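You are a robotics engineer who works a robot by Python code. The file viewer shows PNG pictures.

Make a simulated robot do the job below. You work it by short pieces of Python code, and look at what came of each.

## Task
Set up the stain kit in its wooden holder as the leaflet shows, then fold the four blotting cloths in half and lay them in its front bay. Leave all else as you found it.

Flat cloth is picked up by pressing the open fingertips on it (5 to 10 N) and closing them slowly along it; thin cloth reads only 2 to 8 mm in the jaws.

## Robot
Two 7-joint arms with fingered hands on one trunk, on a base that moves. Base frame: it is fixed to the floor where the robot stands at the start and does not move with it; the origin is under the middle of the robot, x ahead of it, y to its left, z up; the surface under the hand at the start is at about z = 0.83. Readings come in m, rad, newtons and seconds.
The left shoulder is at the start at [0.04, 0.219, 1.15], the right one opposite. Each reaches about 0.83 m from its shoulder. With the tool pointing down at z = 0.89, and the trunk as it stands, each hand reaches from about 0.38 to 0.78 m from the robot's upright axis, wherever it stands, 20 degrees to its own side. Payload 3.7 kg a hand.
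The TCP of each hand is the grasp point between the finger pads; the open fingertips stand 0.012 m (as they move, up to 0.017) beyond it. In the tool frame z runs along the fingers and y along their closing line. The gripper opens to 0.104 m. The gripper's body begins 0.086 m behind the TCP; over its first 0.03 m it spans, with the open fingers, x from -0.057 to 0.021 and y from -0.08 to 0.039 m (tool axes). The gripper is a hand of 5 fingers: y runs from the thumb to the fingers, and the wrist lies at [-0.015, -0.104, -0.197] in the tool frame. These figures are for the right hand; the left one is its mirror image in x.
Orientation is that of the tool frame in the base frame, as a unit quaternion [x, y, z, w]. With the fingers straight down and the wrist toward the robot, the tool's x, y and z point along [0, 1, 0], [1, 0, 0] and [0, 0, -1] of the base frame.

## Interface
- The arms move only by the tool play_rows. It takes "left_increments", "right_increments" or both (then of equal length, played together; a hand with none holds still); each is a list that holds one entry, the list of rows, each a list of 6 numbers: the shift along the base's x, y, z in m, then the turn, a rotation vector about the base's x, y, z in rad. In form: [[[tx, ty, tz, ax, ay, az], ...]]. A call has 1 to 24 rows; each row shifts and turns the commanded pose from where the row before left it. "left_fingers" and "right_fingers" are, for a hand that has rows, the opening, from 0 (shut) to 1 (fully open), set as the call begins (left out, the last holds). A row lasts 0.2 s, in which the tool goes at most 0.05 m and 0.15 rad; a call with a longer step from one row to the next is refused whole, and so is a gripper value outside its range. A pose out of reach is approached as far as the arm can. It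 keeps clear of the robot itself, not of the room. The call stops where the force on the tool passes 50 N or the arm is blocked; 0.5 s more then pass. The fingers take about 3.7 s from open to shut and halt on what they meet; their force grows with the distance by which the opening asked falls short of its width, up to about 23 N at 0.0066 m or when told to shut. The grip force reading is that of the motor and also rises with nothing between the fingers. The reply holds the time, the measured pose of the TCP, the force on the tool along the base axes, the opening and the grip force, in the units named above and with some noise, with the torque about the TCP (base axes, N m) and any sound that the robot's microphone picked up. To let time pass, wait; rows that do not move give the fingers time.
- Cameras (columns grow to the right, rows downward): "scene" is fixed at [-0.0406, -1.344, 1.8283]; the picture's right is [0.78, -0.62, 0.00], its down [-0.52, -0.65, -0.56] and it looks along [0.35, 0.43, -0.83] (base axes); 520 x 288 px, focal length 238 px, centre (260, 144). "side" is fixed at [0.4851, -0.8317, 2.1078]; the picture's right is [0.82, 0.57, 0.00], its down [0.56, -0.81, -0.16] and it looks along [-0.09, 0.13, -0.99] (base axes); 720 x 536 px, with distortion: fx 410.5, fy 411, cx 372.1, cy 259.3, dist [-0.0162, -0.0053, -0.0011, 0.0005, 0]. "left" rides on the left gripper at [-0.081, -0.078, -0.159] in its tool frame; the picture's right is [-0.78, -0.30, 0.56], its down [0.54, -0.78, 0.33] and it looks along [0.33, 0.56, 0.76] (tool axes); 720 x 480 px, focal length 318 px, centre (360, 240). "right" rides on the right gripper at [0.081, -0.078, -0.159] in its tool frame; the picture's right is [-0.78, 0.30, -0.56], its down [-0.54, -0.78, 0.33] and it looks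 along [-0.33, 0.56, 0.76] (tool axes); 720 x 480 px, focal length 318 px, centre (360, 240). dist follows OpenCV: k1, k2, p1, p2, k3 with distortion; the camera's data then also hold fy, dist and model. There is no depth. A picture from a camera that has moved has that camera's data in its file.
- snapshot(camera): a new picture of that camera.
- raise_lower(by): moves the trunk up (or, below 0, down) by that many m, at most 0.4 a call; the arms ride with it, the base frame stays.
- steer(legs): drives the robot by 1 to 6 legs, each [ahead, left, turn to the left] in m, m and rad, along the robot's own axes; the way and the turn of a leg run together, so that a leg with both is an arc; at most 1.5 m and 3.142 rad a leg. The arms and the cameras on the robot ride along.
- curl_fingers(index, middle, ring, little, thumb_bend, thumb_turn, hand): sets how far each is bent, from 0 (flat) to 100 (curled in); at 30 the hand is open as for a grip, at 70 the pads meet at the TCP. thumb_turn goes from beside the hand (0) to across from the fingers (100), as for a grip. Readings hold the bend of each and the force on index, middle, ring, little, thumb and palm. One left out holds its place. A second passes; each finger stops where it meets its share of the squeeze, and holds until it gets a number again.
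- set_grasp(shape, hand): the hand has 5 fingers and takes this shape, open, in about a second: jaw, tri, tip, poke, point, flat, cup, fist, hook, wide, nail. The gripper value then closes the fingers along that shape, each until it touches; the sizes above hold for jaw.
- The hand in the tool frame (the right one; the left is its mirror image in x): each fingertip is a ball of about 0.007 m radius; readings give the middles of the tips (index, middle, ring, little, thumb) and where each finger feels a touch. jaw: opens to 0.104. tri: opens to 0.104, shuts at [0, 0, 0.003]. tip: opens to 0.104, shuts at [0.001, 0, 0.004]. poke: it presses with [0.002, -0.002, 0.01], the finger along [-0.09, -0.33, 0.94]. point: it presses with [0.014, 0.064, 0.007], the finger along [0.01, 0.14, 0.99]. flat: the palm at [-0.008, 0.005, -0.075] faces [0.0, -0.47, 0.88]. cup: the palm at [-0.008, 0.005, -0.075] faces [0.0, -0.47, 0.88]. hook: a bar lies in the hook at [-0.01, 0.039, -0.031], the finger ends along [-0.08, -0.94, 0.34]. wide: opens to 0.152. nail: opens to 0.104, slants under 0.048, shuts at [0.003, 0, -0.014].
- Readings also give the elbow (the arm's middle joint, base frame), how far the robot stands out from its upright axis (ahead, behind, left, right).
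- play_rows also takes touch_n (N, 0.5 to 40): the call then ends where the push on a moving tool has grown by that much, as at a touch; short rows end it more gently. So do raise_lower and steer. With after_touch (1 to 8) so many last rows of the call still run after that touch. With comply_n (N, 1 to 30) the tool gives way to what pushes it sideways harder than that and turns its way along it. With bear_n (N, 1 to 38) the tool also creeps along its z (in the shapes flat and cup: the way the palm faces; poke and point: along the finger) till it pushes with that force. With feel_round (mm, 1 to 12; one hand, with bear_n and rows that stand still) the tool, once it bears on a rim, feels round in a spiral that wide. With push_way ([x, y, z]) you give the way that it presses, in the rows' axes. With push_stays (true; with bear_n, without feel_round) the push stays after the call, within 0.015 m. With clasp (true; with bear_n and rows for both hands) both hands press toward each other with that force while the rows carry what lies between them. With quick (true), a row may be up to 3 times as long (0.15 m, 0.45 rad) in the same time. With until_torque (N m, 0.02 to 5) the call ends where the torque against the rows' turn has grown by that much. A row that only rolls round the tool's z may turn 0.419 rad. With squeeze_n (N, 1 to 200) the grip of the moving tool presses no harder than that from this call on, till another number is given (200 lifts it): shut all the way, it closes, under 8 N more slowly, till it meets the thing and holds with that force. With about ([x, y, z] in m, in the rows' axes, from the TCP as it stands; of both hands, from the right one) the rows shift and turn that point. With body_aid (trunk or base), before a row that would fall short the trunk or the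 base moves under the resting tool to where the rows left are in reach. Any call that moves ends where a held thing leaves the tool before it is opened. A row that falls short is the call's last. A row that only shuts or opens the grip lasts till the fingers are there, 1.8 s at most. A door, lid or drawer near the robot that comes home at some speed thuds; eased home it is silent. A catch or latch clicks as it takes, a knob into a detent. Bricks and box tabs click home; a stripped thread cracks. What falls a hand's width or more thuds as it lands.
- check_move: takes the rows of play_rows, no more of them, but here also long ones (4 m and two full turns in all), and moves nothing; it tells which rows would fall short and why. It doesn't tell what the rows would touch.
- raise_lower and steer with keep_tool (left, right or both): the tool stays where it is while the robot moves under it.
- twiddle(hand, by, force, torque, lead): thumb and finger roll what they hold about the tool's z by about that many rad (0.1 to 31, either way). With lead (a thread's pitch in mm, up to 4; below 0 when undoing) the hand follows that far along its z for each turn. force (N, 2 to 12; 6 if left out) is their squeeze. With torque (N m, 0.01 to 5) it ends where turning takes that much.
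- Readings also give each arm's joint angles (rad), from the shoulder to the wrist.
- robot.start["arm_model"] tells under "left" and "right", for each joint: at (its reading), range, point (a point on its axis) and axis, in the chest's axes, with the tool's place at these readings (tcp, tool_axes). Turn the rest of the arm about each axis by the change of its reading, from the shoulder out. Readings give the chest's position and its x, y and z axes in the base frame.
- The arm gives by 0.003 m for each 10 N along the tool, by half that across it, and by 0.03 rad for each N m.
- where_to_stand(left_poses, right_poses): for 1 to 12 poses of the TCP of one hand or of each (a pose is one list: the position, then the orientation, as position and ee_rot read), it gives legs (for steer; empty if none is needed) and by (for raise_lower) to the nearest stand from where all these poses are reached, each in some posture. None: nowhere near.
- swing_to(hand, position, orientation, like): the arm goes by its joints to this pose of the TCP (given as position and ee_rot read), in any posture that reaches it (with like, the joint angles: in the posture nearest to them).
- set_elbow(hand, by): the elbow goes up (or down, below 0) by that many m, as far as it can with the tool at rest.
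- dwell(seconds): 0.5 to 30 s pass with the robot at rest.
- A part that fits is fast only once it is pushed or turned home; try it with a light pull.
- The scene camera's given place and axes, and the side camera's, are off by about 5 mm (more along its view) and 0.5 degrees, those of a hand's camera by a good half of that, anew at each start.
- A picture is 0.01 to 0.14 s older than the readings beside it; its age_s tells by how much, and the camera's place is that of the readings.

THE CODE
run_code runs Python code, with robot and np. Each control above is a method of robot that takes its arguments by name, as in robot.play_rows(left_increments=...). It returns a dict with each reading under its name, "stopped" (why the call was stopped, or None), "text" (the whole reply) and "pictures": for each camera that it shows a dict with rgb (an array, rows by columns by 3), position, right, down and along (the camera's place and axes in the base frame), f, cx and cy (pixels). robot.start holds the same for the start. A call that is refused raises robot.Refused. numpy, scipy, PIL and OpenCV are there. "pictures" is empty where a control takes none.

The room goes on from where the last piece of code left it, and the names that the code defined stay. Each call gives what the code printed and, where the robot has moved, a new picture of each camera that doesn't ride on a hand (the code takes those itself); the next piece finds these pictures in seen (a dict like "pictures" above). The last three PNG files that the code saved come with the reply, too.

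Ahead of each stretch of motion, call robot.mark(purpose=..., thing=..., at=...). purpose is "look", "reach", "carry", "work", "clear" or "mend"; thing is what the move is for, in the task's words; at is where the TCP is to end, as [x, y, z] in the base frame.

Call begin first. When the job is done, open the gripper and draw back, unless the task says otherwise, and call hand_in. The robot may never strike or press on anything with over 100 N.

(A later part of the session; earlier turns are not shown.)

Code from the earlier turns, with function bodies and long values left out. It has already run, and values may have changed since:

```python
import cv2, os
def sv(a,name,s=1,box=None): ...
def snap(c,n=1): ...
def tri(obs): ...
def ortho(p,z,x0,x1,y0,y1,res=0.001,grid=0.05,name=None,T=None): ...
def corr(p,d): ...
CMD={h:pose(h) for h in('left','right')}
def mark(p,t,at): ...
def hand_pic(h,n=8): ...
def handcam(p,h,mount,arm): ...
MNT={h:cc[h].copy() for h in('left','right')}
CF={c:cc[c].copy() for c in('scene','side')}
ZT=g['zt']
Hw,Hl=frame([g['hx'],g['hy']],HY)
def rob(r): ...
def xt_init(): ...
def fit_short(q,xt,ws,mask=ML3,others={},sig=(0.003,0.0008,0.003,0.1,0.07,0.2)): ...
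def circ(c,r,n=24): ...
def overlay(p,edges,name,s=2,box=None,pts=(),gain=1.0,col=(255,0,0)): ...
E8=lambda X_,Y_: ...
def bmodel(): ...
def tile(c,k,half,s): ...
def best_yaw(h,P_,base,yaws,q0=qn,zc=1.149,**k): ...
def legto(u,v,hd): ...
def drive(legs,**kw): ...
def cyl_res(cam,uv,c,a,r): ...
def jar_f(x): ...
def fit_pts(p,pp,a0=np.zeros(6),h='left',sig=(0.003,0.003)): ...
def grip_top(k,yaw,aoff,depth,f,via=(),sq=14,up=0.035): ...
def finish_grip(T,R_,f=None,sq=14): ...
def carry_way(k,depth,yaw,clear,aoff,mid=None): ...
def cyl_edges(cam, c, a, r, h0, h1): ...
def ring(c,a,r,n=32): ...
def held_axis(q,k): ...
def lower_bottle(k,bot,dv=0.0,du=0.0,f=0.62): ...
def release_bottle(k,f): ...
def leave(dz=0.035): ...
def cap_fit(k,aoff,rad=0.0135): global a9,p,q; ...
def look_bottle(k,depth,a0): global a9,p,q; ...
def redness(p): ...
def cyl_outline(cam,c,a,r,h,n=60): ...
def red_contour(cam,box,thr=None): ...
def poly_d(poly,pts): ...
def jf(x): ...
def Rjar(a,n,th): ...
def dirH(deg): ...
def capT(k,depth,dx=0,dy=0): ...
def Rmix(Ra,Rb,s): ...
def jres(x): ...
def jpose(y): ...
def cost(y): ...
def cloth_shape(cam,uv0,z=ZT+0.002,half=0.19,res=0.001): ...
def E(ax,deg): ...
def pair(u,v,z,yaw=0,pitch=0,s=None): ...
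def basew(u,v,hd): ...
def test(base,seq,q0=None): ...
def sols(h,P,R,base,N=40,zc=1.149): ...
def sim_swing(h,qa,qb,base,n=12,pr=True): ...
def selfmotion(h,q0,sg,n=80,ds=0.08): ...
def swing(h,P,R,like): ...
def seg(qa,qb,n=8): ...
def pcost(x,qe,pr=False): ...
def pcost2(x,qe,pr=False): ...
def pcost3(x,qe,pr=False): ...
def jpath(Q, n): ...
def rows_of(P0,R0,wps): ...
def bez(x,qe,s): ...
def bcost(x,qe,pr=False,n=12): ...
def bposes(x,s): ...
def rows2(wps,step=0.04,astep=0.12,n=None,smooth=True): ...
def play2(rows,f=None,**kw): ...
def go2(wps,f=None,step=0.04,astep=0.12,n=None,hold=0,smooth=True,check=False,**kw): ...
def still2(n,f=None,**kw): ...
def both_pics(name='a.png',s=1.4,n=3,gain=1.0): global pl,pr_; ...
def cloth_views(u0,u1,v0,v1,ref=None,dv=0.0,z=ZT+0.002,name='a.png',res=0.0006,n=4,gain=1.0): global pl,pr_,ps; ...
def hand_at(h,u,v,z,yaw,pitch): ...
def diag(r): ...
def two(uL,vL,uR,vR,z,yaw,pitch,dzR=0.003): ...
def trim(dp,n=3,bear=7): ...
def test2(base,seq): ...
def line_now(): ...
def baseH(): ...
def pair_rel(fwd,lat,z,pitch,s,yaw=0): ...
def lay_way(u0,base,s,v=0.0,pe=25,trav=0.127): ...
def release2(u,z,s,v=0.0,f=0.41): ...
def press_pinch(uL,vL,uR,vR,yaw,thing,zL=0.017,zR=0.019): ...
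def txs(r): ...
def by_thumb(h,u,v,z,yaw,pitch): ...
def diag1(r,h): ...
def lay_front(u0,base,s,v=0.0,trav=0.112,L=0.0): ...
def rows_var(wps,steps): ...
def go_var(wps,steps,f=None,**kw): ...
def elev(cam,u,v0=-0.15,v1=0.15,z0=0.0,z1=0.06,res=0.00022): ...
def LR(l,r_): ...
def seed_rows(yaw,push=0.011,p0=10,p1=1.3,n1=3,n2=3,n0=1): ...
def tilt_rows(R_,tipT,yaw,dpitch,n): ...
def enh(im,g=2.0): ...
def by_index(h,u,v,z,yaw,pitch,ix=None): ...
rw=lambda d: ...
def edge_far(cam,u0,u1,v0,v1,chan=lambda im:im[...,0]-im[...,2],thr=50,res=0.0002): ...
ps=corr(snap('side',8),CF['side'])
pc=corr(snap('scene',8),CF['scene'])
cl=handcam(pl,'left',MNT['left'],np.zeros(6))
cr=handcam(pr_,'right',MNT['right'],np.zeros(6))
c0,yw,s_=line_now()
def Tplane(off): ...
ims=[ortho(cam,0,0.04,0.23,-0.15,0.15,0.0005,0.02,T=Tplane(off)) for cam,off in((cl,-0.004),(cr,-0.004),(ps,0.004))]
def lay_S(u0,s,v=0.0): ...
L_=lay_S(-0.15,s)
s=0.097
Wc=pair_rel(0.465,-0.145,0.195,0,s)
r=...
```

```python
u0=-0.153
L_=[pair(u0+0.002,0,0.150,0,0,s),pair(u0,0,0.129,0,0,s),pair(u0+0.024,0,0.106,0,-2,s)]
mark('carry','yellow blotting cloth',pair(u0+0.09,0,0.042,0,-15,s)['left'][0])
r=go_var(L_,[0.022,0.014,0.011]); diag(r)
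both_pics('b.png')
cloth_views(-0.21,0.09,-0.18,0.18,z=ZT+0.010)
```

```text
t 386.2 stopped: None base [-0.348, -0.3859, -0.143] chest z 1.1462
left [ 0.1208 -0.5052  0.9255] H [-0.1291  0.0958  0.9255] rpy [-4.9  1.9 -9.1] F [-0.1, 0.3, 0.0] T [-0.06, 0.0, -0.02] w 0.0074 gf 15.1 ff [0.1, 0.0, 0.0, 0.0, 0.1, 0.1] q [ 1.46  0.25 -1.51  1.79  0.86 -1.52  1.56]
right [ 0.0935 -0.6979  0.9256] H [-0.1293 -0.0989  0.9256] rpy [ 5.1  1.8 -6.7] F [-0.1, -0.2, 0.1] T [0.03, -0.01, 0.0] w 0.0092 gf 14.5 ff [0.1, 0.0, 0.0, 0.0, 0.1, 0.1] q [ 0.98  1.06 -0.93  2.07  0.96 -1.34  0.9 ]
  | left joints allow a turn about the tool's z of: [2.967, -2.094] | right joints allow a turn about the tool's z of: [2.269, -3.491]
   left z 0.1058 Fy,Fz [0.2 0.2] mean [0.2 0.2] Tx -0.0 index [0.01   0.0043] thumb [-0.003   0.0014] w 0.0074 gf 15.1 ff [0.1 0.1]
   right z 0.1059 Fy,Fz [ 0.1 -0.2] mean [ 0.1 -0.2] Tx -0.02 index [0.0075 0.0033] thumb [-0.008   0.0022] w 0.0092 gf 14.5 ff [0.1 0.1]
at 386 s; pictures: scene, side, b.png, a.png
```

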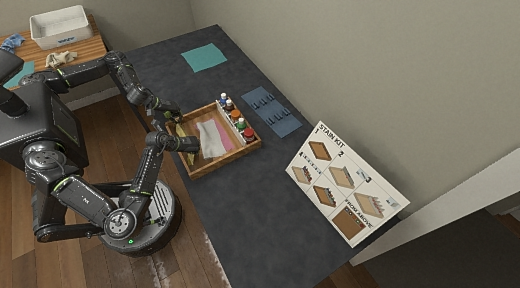

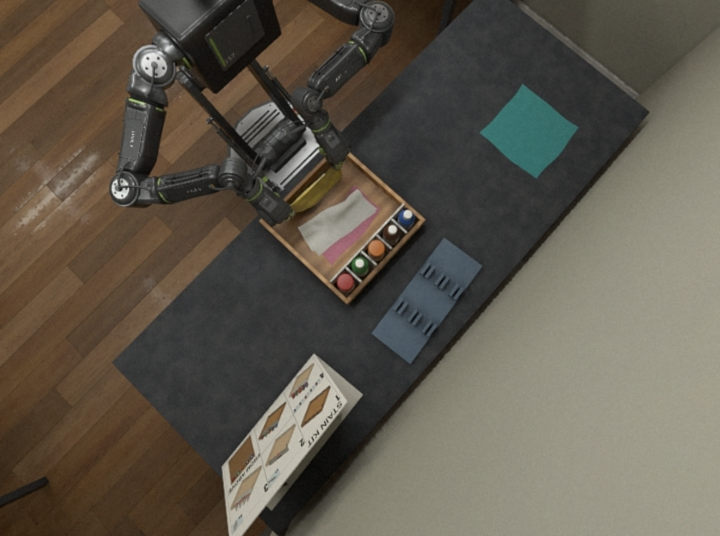

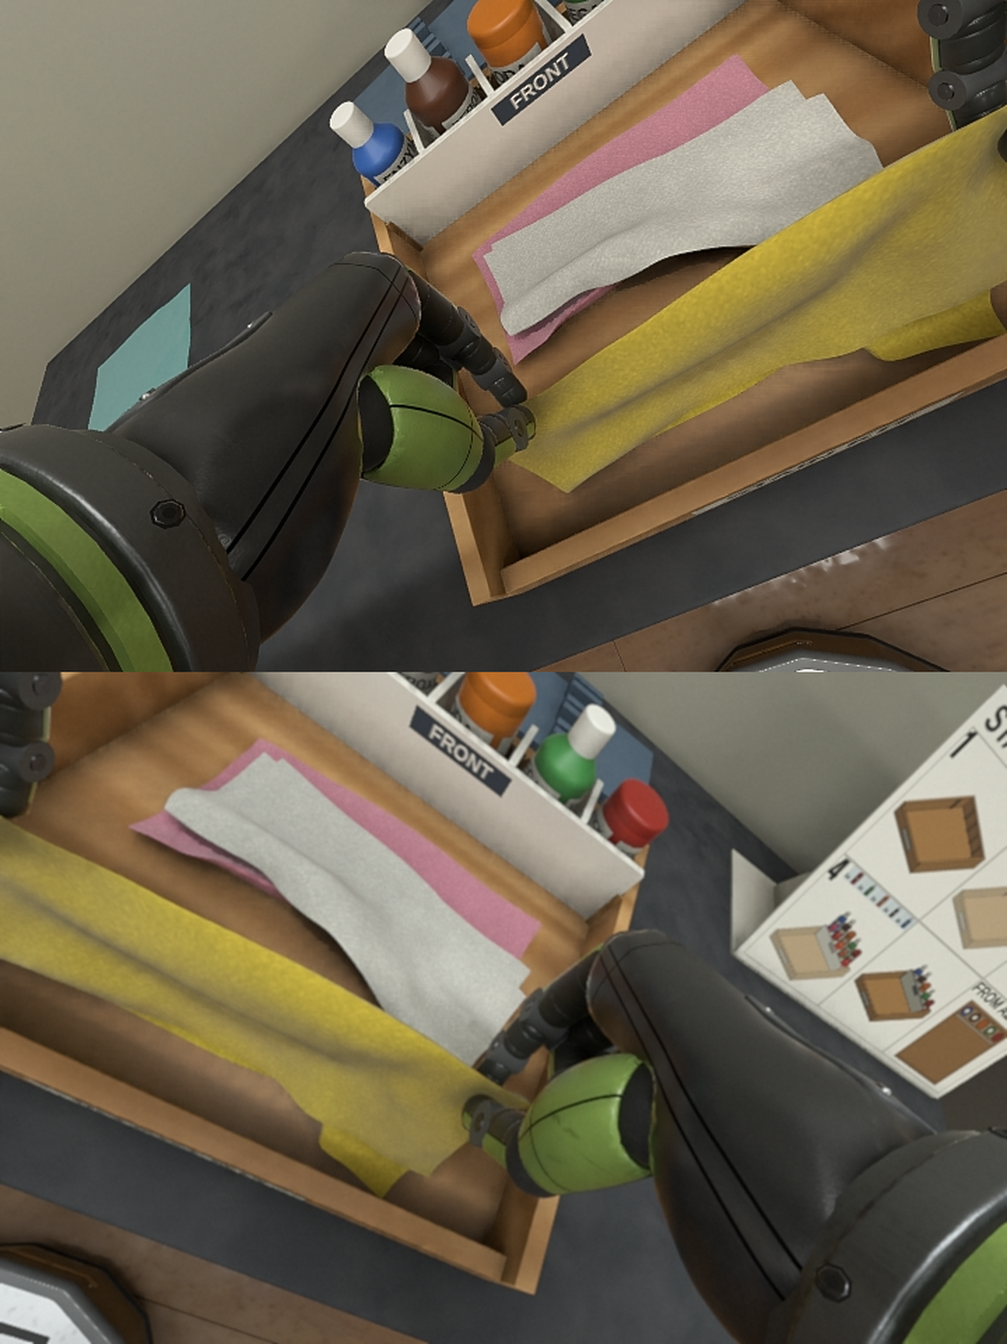

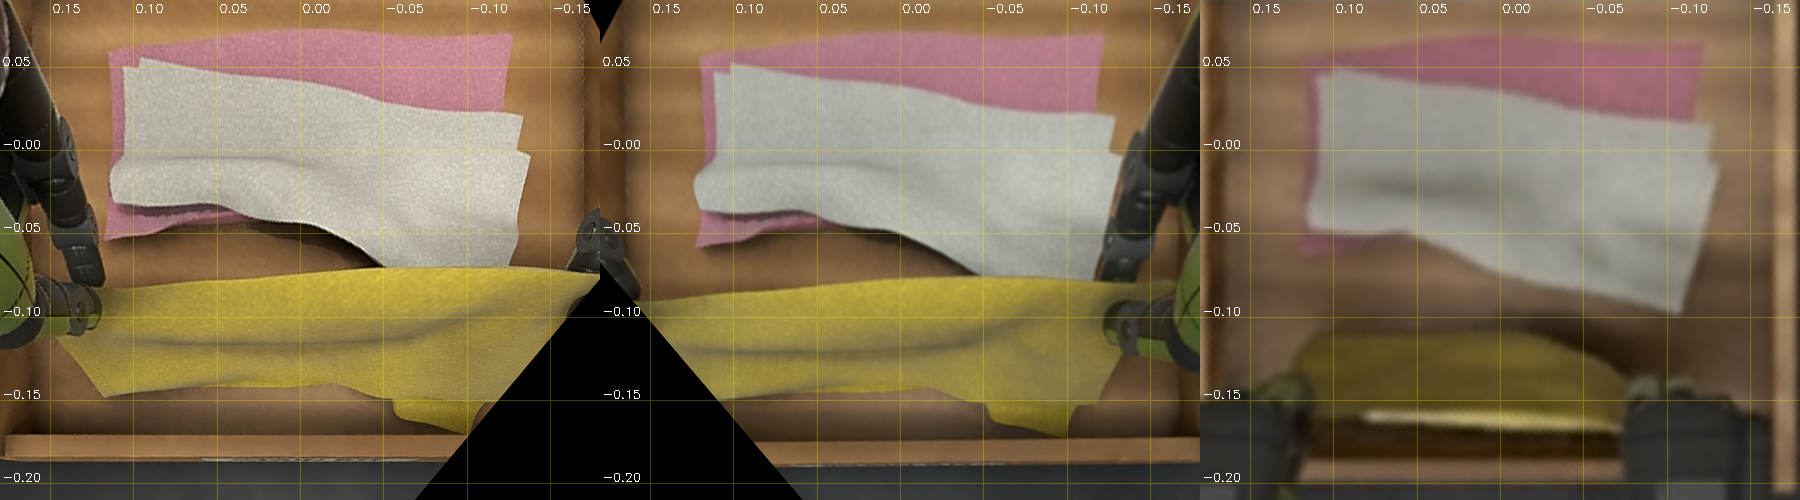

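```python
pl=hand_pic('left',10); pr_=hand_pic('right',10); ps=corr(snap('side',12),CF['side']); pc=corr(snap('scene',12),CF['scene'])
cl=handcam(pl,'left',MNT['left'],np.zeros(6)); cr=handcam(pr_,'right',MNT['right'],np.zeros(6))
ims=[enh(ortho(c,ZT+0.010,-0.19,-0.07,-0.15,0.15,0.0002,0.02,T=Hw),2.2) for c in(cl,cr)]
sv(np.vstack(ims),'a.png')
g=lambda im:(255*(np.array(im)/255.)**0.6).clip(0,255).astype(np.uint8)
sv(np.hstack([cv2.resize(g(pc['rgb'])[100:180,150:230],(800,800),interpolation=cv2.INTER_CUBIC),cv2.resize(g(ps['rgb'])[140:240,265:365],(800,800),interpolation=cv2.INTER_CUBIC)]),'b.png')
print(Hl(ps['position'])-[0,0,ZT],Hl(pc['position'])-[0,0,ZT],Hl(cl['position'])-[0,0,ZT],Hl(cr['position'])-[0,0,ZT])
```

```text
[ 0.2766 -0.1766  1.285 ] [-0.168  -0.7548  0.9993] [-0.2042  0.0303  0.2765] [-0.2005 -0.0362  0.2734]
at 386 s; pictures: a.png, b.png
```

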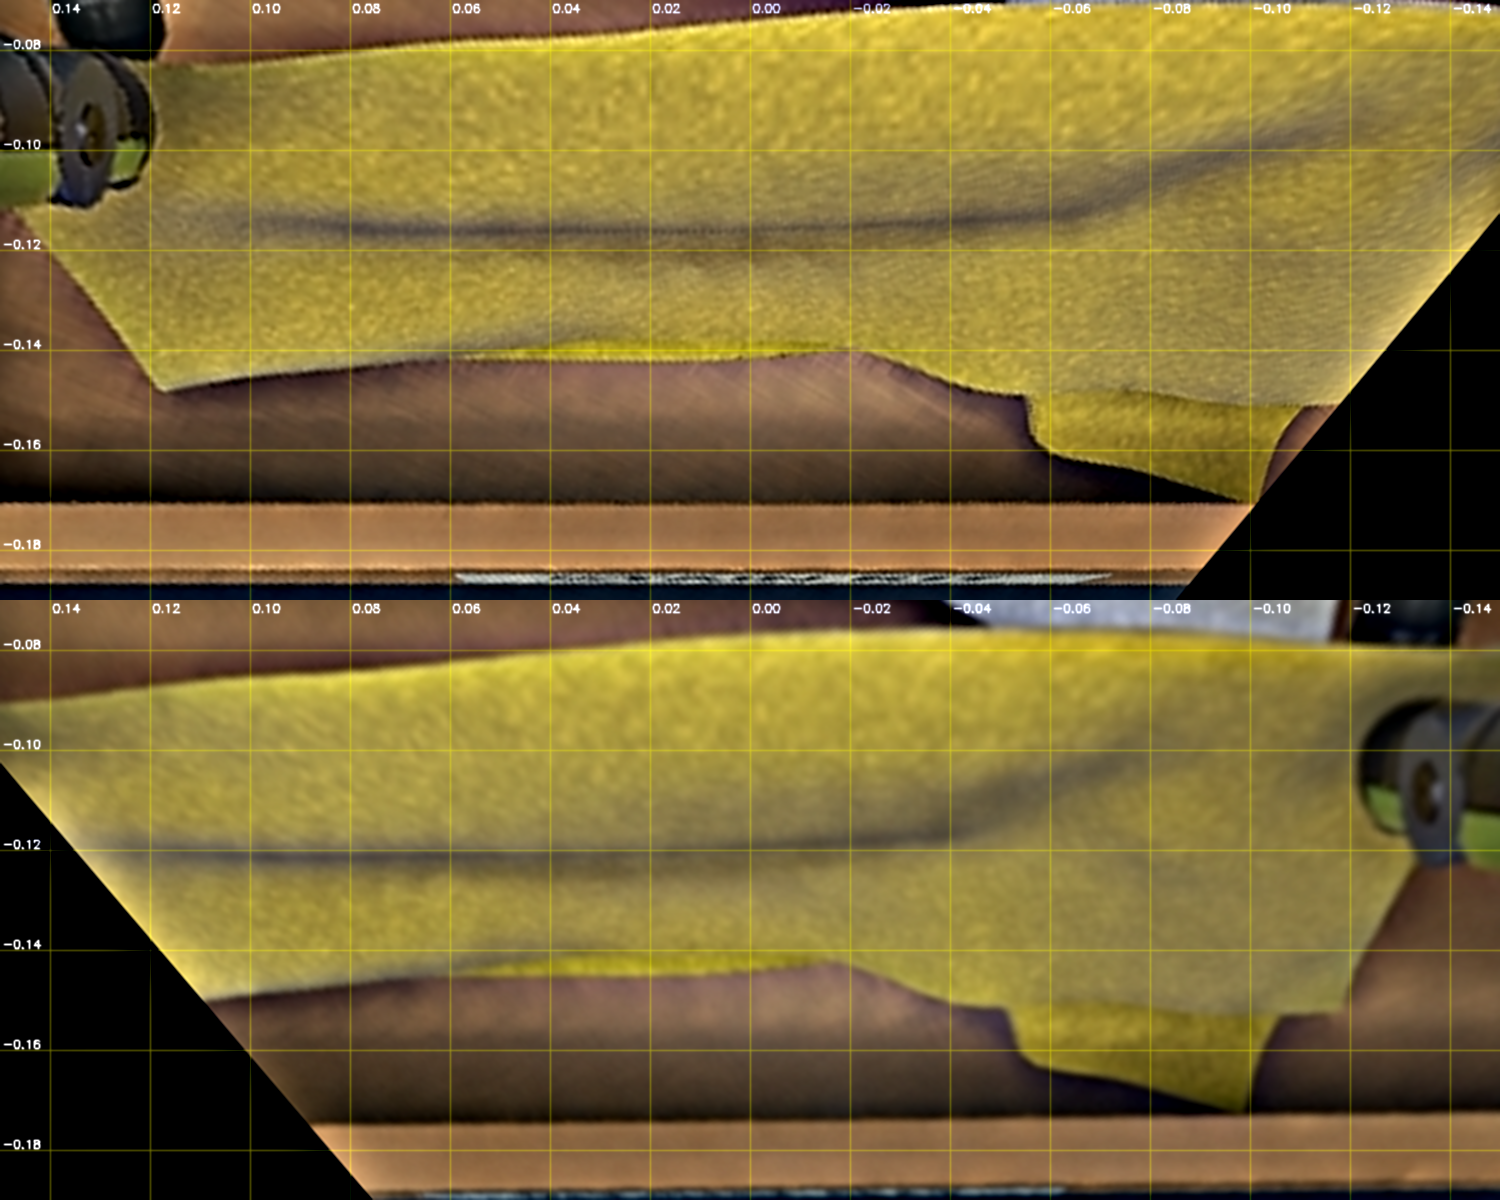

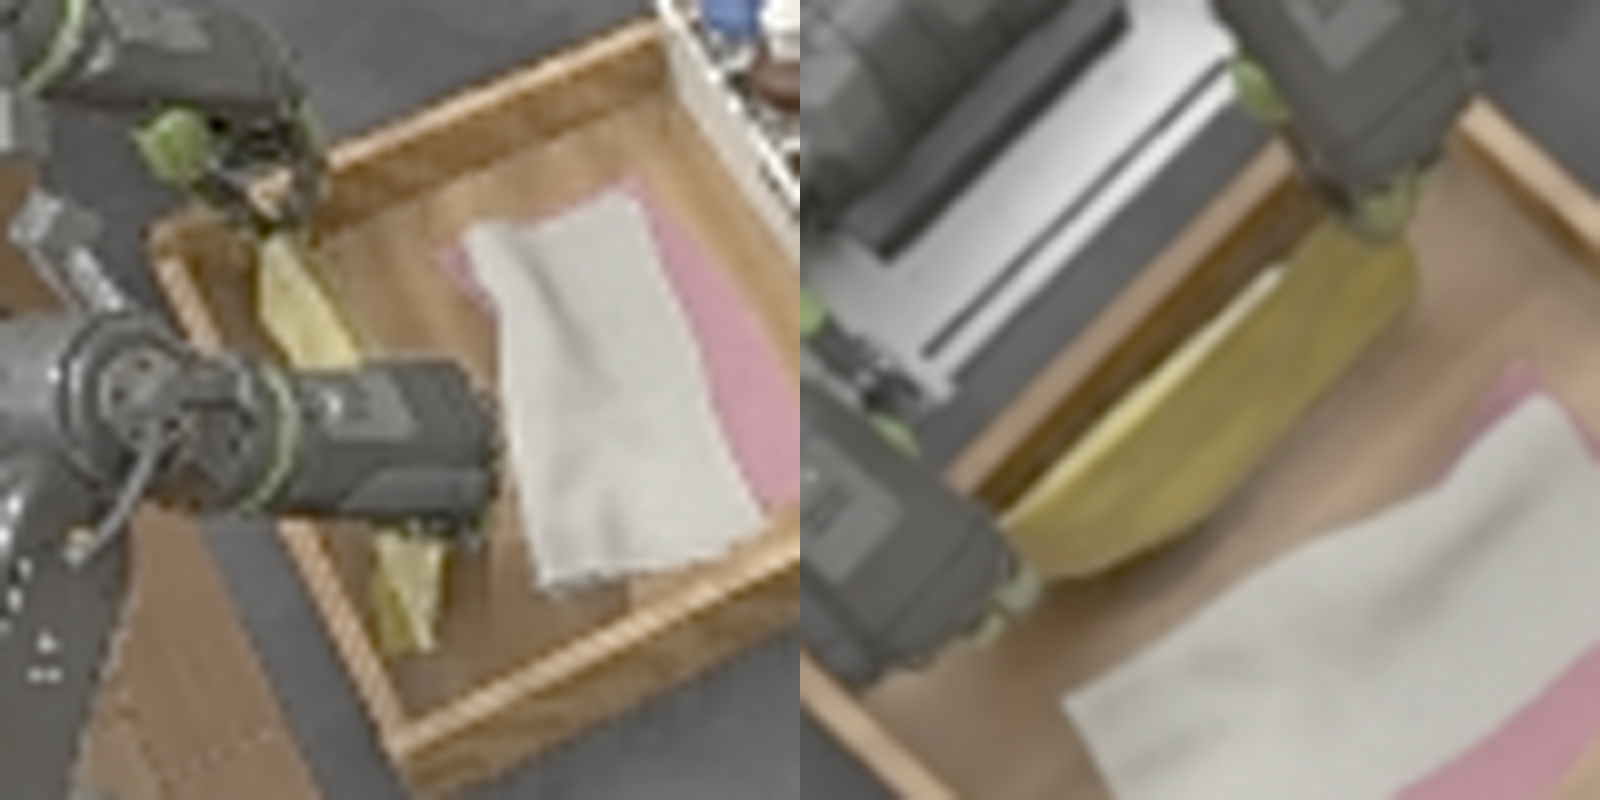

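```python
L_=[pair(-0.127,0,0.096,0,-3,s),pair(-0.113,0,0.078,0,-7,s),pair(-0.092,0,0.057,0,-13,s),pair(-0.068,0,0.038,0,-19,s)]
test2(basew(-0.61,0.149,0),[('c',dict(CMD))]+[(str(i),w) for i,w in enumerate(L_)]+[('out',pair(-0.03,0,0.06,0,-19,s))])
mark('carry','yellow blotting cloth',L_[-1]['left'][0])
r=go_var(L_,[0.008,0.012,0.013,0.012]); diag(r)
both_pics('b.png')
cloth_views(-0.21,0.09,-0.18,0.18,z=ZT+0.010)
```

```text
left c e0.000 m0.56 q4 1.75 elz 0.32 | 0 e0.000 m0.58 q4 1.73 elz 0.31 | 1 e0.000 m0.61 q4 1.61 elz 0.30 | 2 e0.000 m0.57 q4 1.42 elz 0.28 | 3 e0.000 m0.49 q4 1.16 elz 0.27 | out e0.000 m0.41 q4 0.93 elz 0.28
right c e0.000 m0.47 q4 2.05 elz 0.27 | 0 e0.000 m0.47 q4 2.02 elz 0.27 | 1 e0.000 m0.52 q4 1.90 elz 0.27 | 2 e0.000 m0.66 q4 1.71 elz 0.26 | 3 e0.000 m0.73 q4 1.47 elz 0.26 | out e0.000 m0.71 q4 1.28 elz 0.27
t 388.7 stopped: None base [-0.348, -0.3859, -0.143] chest z 1.1462
left [ 0.1814 -0.5134  0.8584] H [-0.068   0.0961  0.8584] rpy [-5.1 18.6 -9.3] F [-0.2, 0.1, 0.2] T [-0.02, -0.02, 0.0] w 0.0074 gf 14.9 ff [0.0, 0.1, 0.1, 0.0, 0.0, 0.1] q [ 1.36  0.12 -1.46  1.23  1.09 -1.36  1.15]
right [ 0.1543 -0.7064  0.858 ] H [-0.0679 -0.0988  0.858 ] rpy [ 5.4 19.  -6.8] F [-0.2, -0.2, -0.2] T [0.03, -0.03, 0.0] w 0.0092 gf 14.8 ff [0.0, 0.0, 0.0, 0.0, 0.0, 0.1] q [ 1.07  0.76 -1.01  1.51  1.09 -1.42  0.63]
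  | left joints allow a turn about the tool's z of: [1.571, -1.047] | right joints allow a turn about the tool's z of: [1.92, -1.571]
   left z 0.0387 Fy,Fz [ 0.1 -0. ] mean [ 0.1 -0. ] Tx -0.02 index [0.0107 0.0035] thumb [-0.003   0.0014] w 0.0074 gf 14.9 ff [0. 0.]
   right z 0.0383 Fy,Fz [0.1 0.1] mean [0.1 0.1] Tx -0.04 index [0.0075 0.0033] thumb [-0.008   0.0022] w 0.0092 gf 14.8 ff [0. 0.]
at 389 s; pictures: scene, side, b.png, a.png
```

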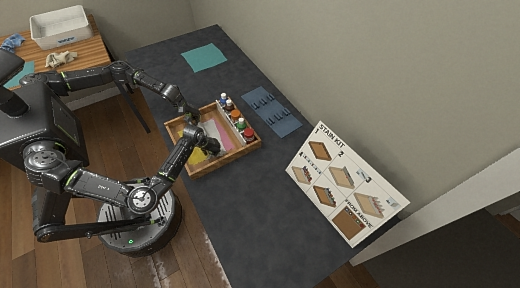

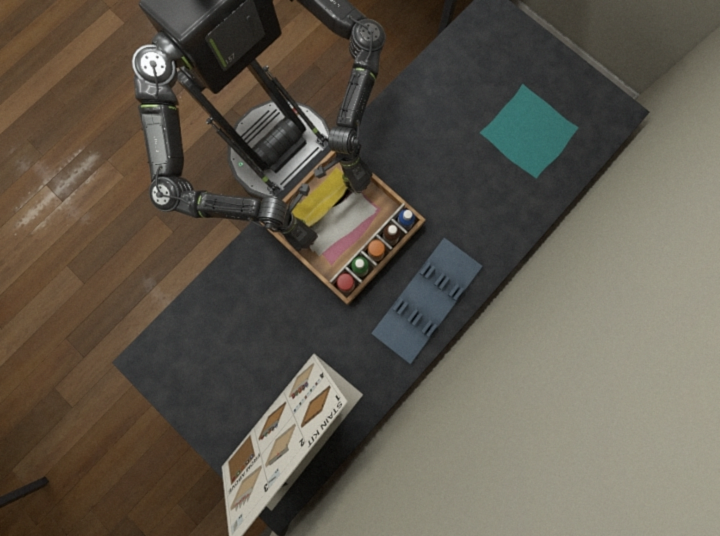

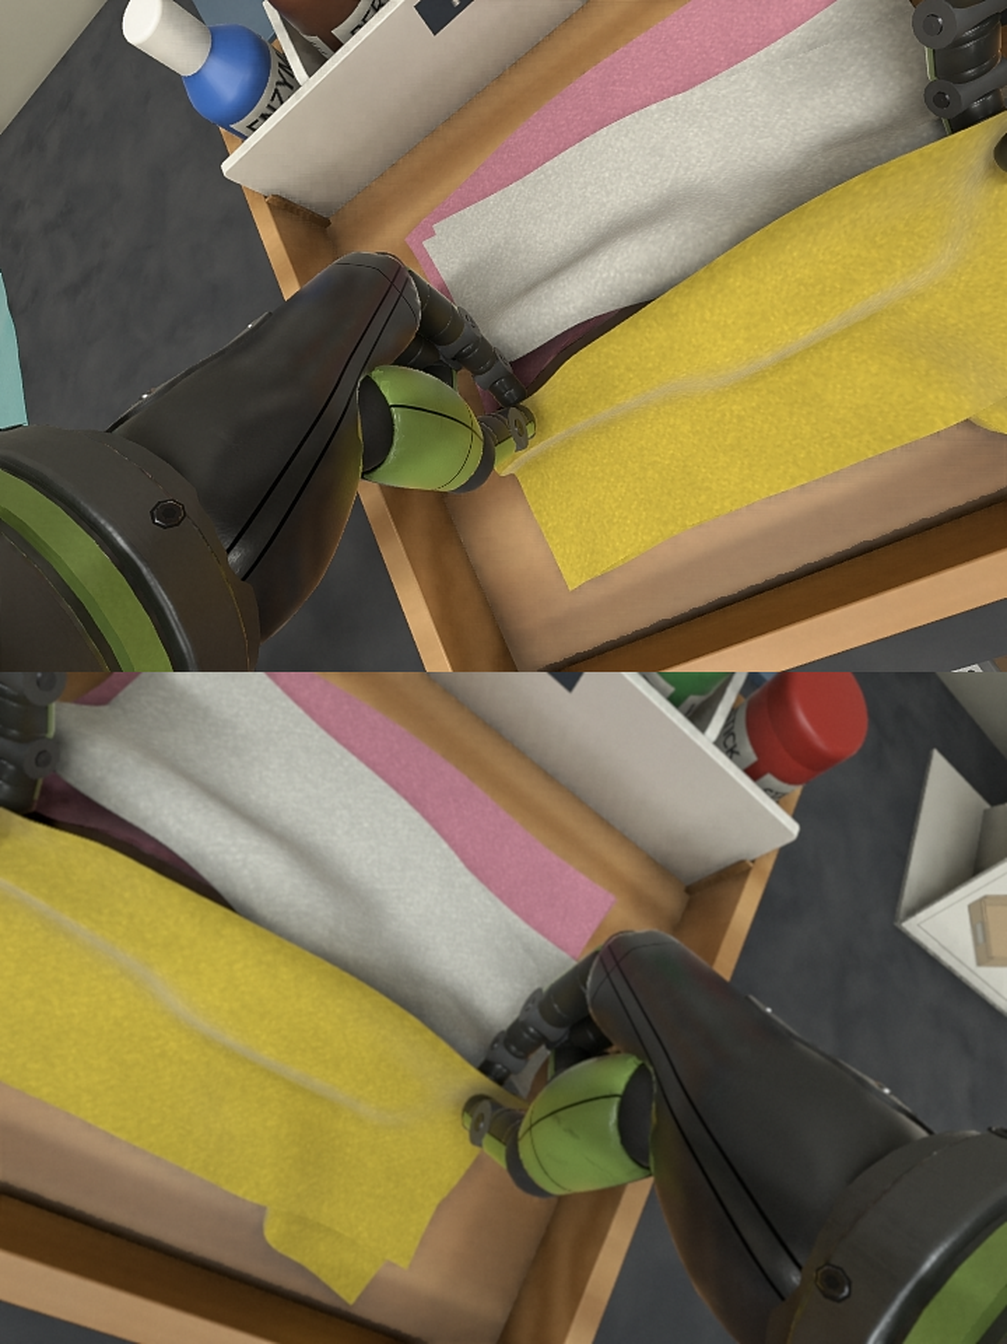

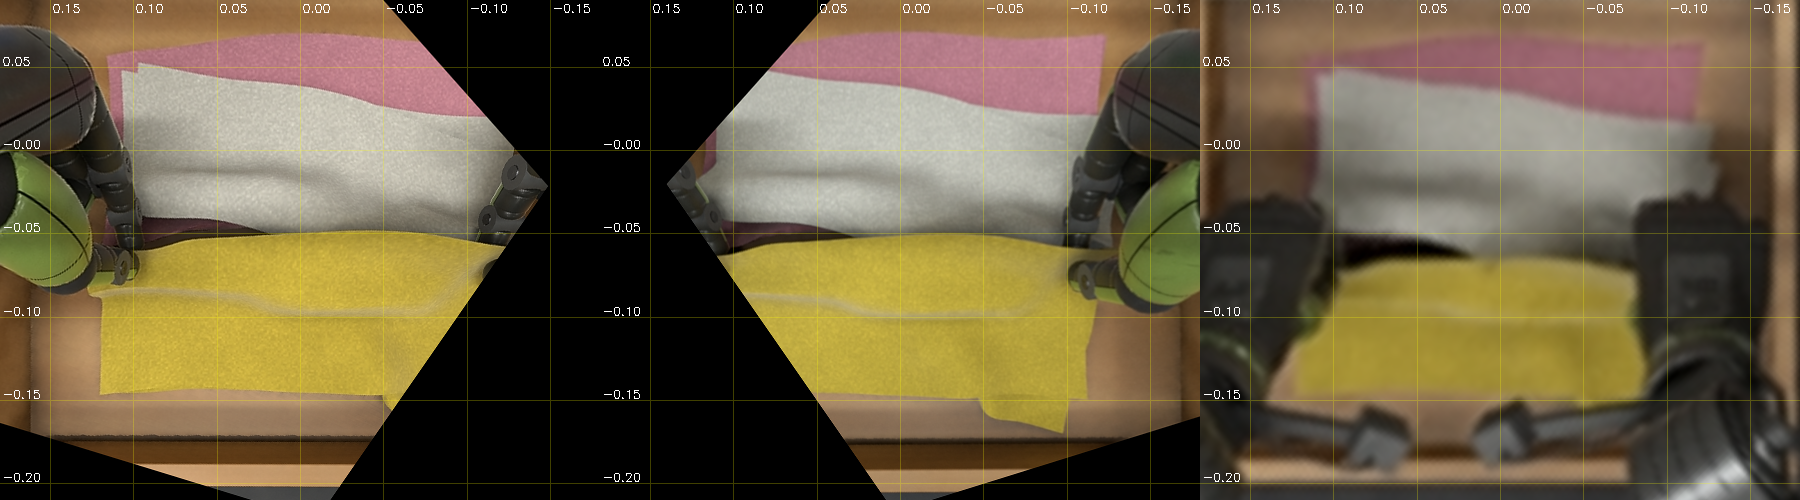

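```python
pl=hand_pic('left',10); pr_=hand_pic('right',10); ps2=corr(snap('side',24),CF['side']); pc2=corr(snap('scene',16),CF['scene'])
cl=handcam(pl,'left',MNT['left'],np.zeros(6)); cr=handcam(pr_,'right',MNT['right'],np.zeros(6))
g=lambda im,p=0.5:(255*(np.clip(np.array(im),0,255)/255.)**p).clip(0,255).astype(np.uint8)
sv(np.vstack([g(ortho(c,ZT+0.010,-0.19,-0.02,-0.16,0.16,0.00025,0.02,T=Hw)) for c in(ps,ps2)]),'a.png')
sv(np.vstack([enh(g(ortho(c,ZT+0.010,-0.18,-0.02,-0.15,0.15,0.00022,0,T=Hw),0.7),3.0) for c in(cl,cr)]),'b.png')
```

```text
at 389 s; pictures: a.png, b.png
```

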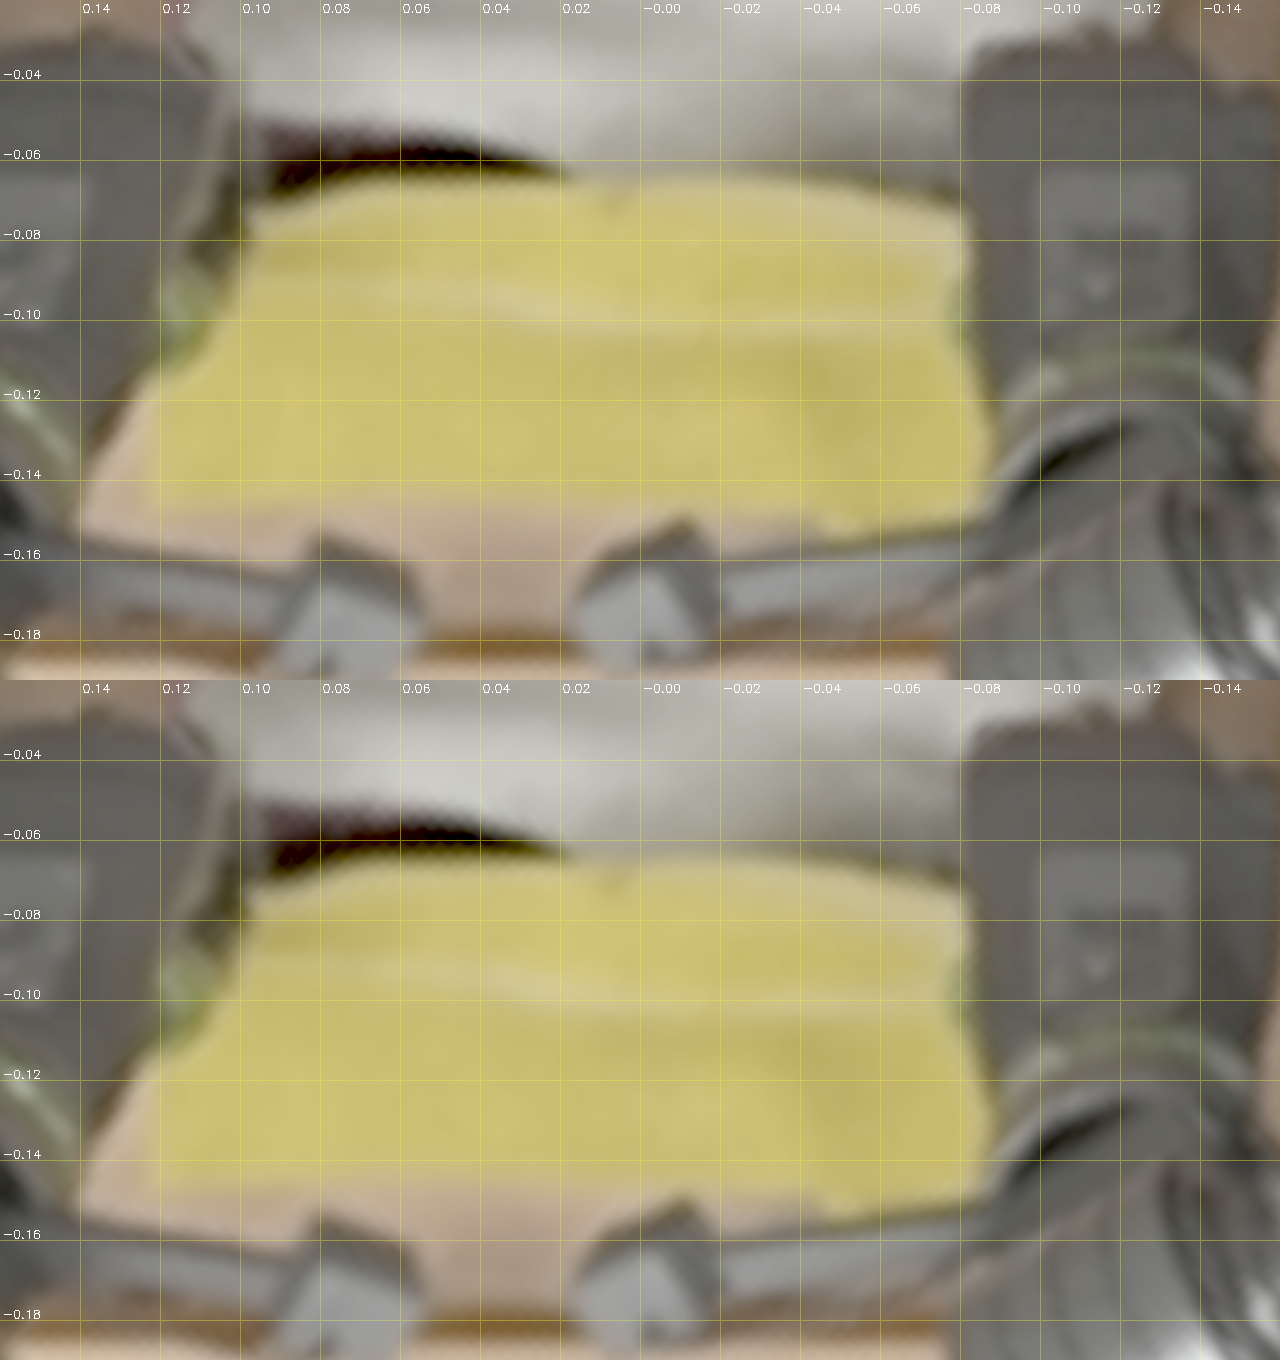

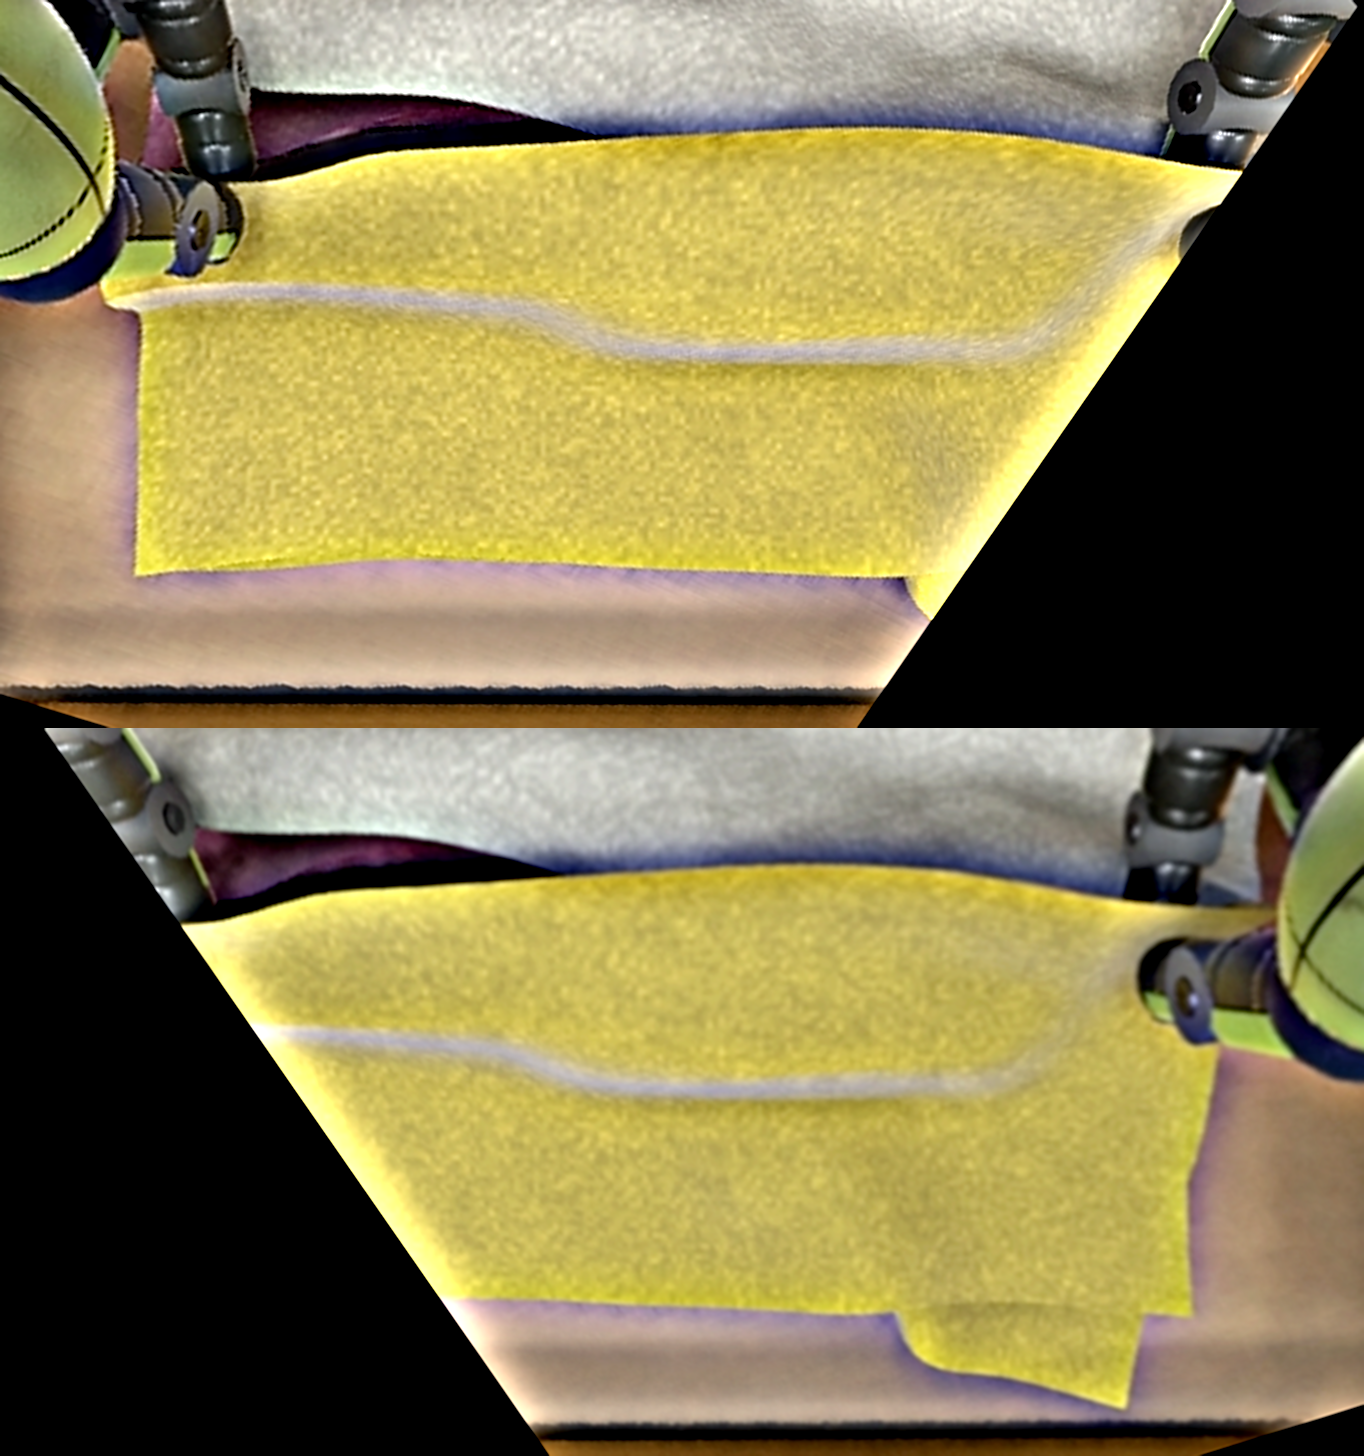

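```python
L_=[pair(-0.10,0,0.068,0,-11,s),pair(-0.135,0,0.113,0,-4,s),pair(-0.164,0,0.152,0,0,s)]
mark('mend','yellow blotting cloth',L_[-1]['left'][0])
r=go_var(L_,[0.018,0.02,0.018]); diag(r)
pl=hand_pic('left',8); pr_=hand_pic('right',8); ps=corr(snap('side',16),CF['side']); pc=corr(snap('scene',12),CF['scene'])
cl=handcam(pl,'left',MNT['left'],np.zeros(6)); cr=handcam(pr_,'right',MNT['right'],np.zeros(6))
sv(np.vstack([g(ortho(c,ZT+0.025,-0.21,-0.09,-0.16,0.16,0.00025,0.02,T=Hw),0.7) for c in(cl,cr,ps)]),'a.png')
sv(np.hstack([cv2.resize(g(pc['rgb'],0.6)[90:170,140:220],(800,800),interpolation=cv2.INTER_CUBIC),cv2.resize(g(ps['rgb'],0.6)[130:230,255:355],(800,800),interpolation=cv2.INTER_CUBIC)]),'b.png')
```

```text
t 391.0 stopped: None base [-0.348, -0.3859, -0.143] chest z 1.1466
left [ 0.0866 -0.4999  0.9716] H [-0.1637  0.0962  0.9716] rpy [-4.8 -0.1 -8.8] F [0.1, 0.2, 0.0] T [-0.03, 0.04, -0.02] w 0.0074 gf 14.6 ff [0.0, 0.0, 0.0, 0.0, 0.0, 0.0] q [ 1.53  0.25 -1.46  1.94  0.92 -1.65  1.64]
right [ 0.0589 -0.6926  0.972 ] H [-0.1643 -0.0984  0.972 ] rpy [ 5.3  0.1 -7. ] F [0.4, 0.0, -0.5] T [0.02, 0.03, 0.0] w 0.0089 gf 15.5 ff [0.0, 0.1, 0.0, 0.1, 0.1, 0.1] q [ 1.04  1.15 -0.87  2.23  1.05 -1.42  0.97]
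  | left joints allow a turn about the tool's z of: [4.014, -1.745] | right joints allow a turn about the tool's z of: [2.094, -3.665]
   left z 0.1519 Fy,Fz [0.4 0.2] mean [0.4 0.2] Tx 0.04 index [0.0107 0.0035] thumb [-0.003   0.0014] w 0.0074 gf 14.6 ff [0. 0.]
   right z 0.1523 Fy,Fz [0.6 0.4] mean [0.6 0.4] Tx 0.02 index [0.0075 0.0033] thumb [-0.008   0.0022] w 0.0089 gf 15.5 ff [0.  0.1]
at 392 s; pictures: scene, side, a.png, b.png
```

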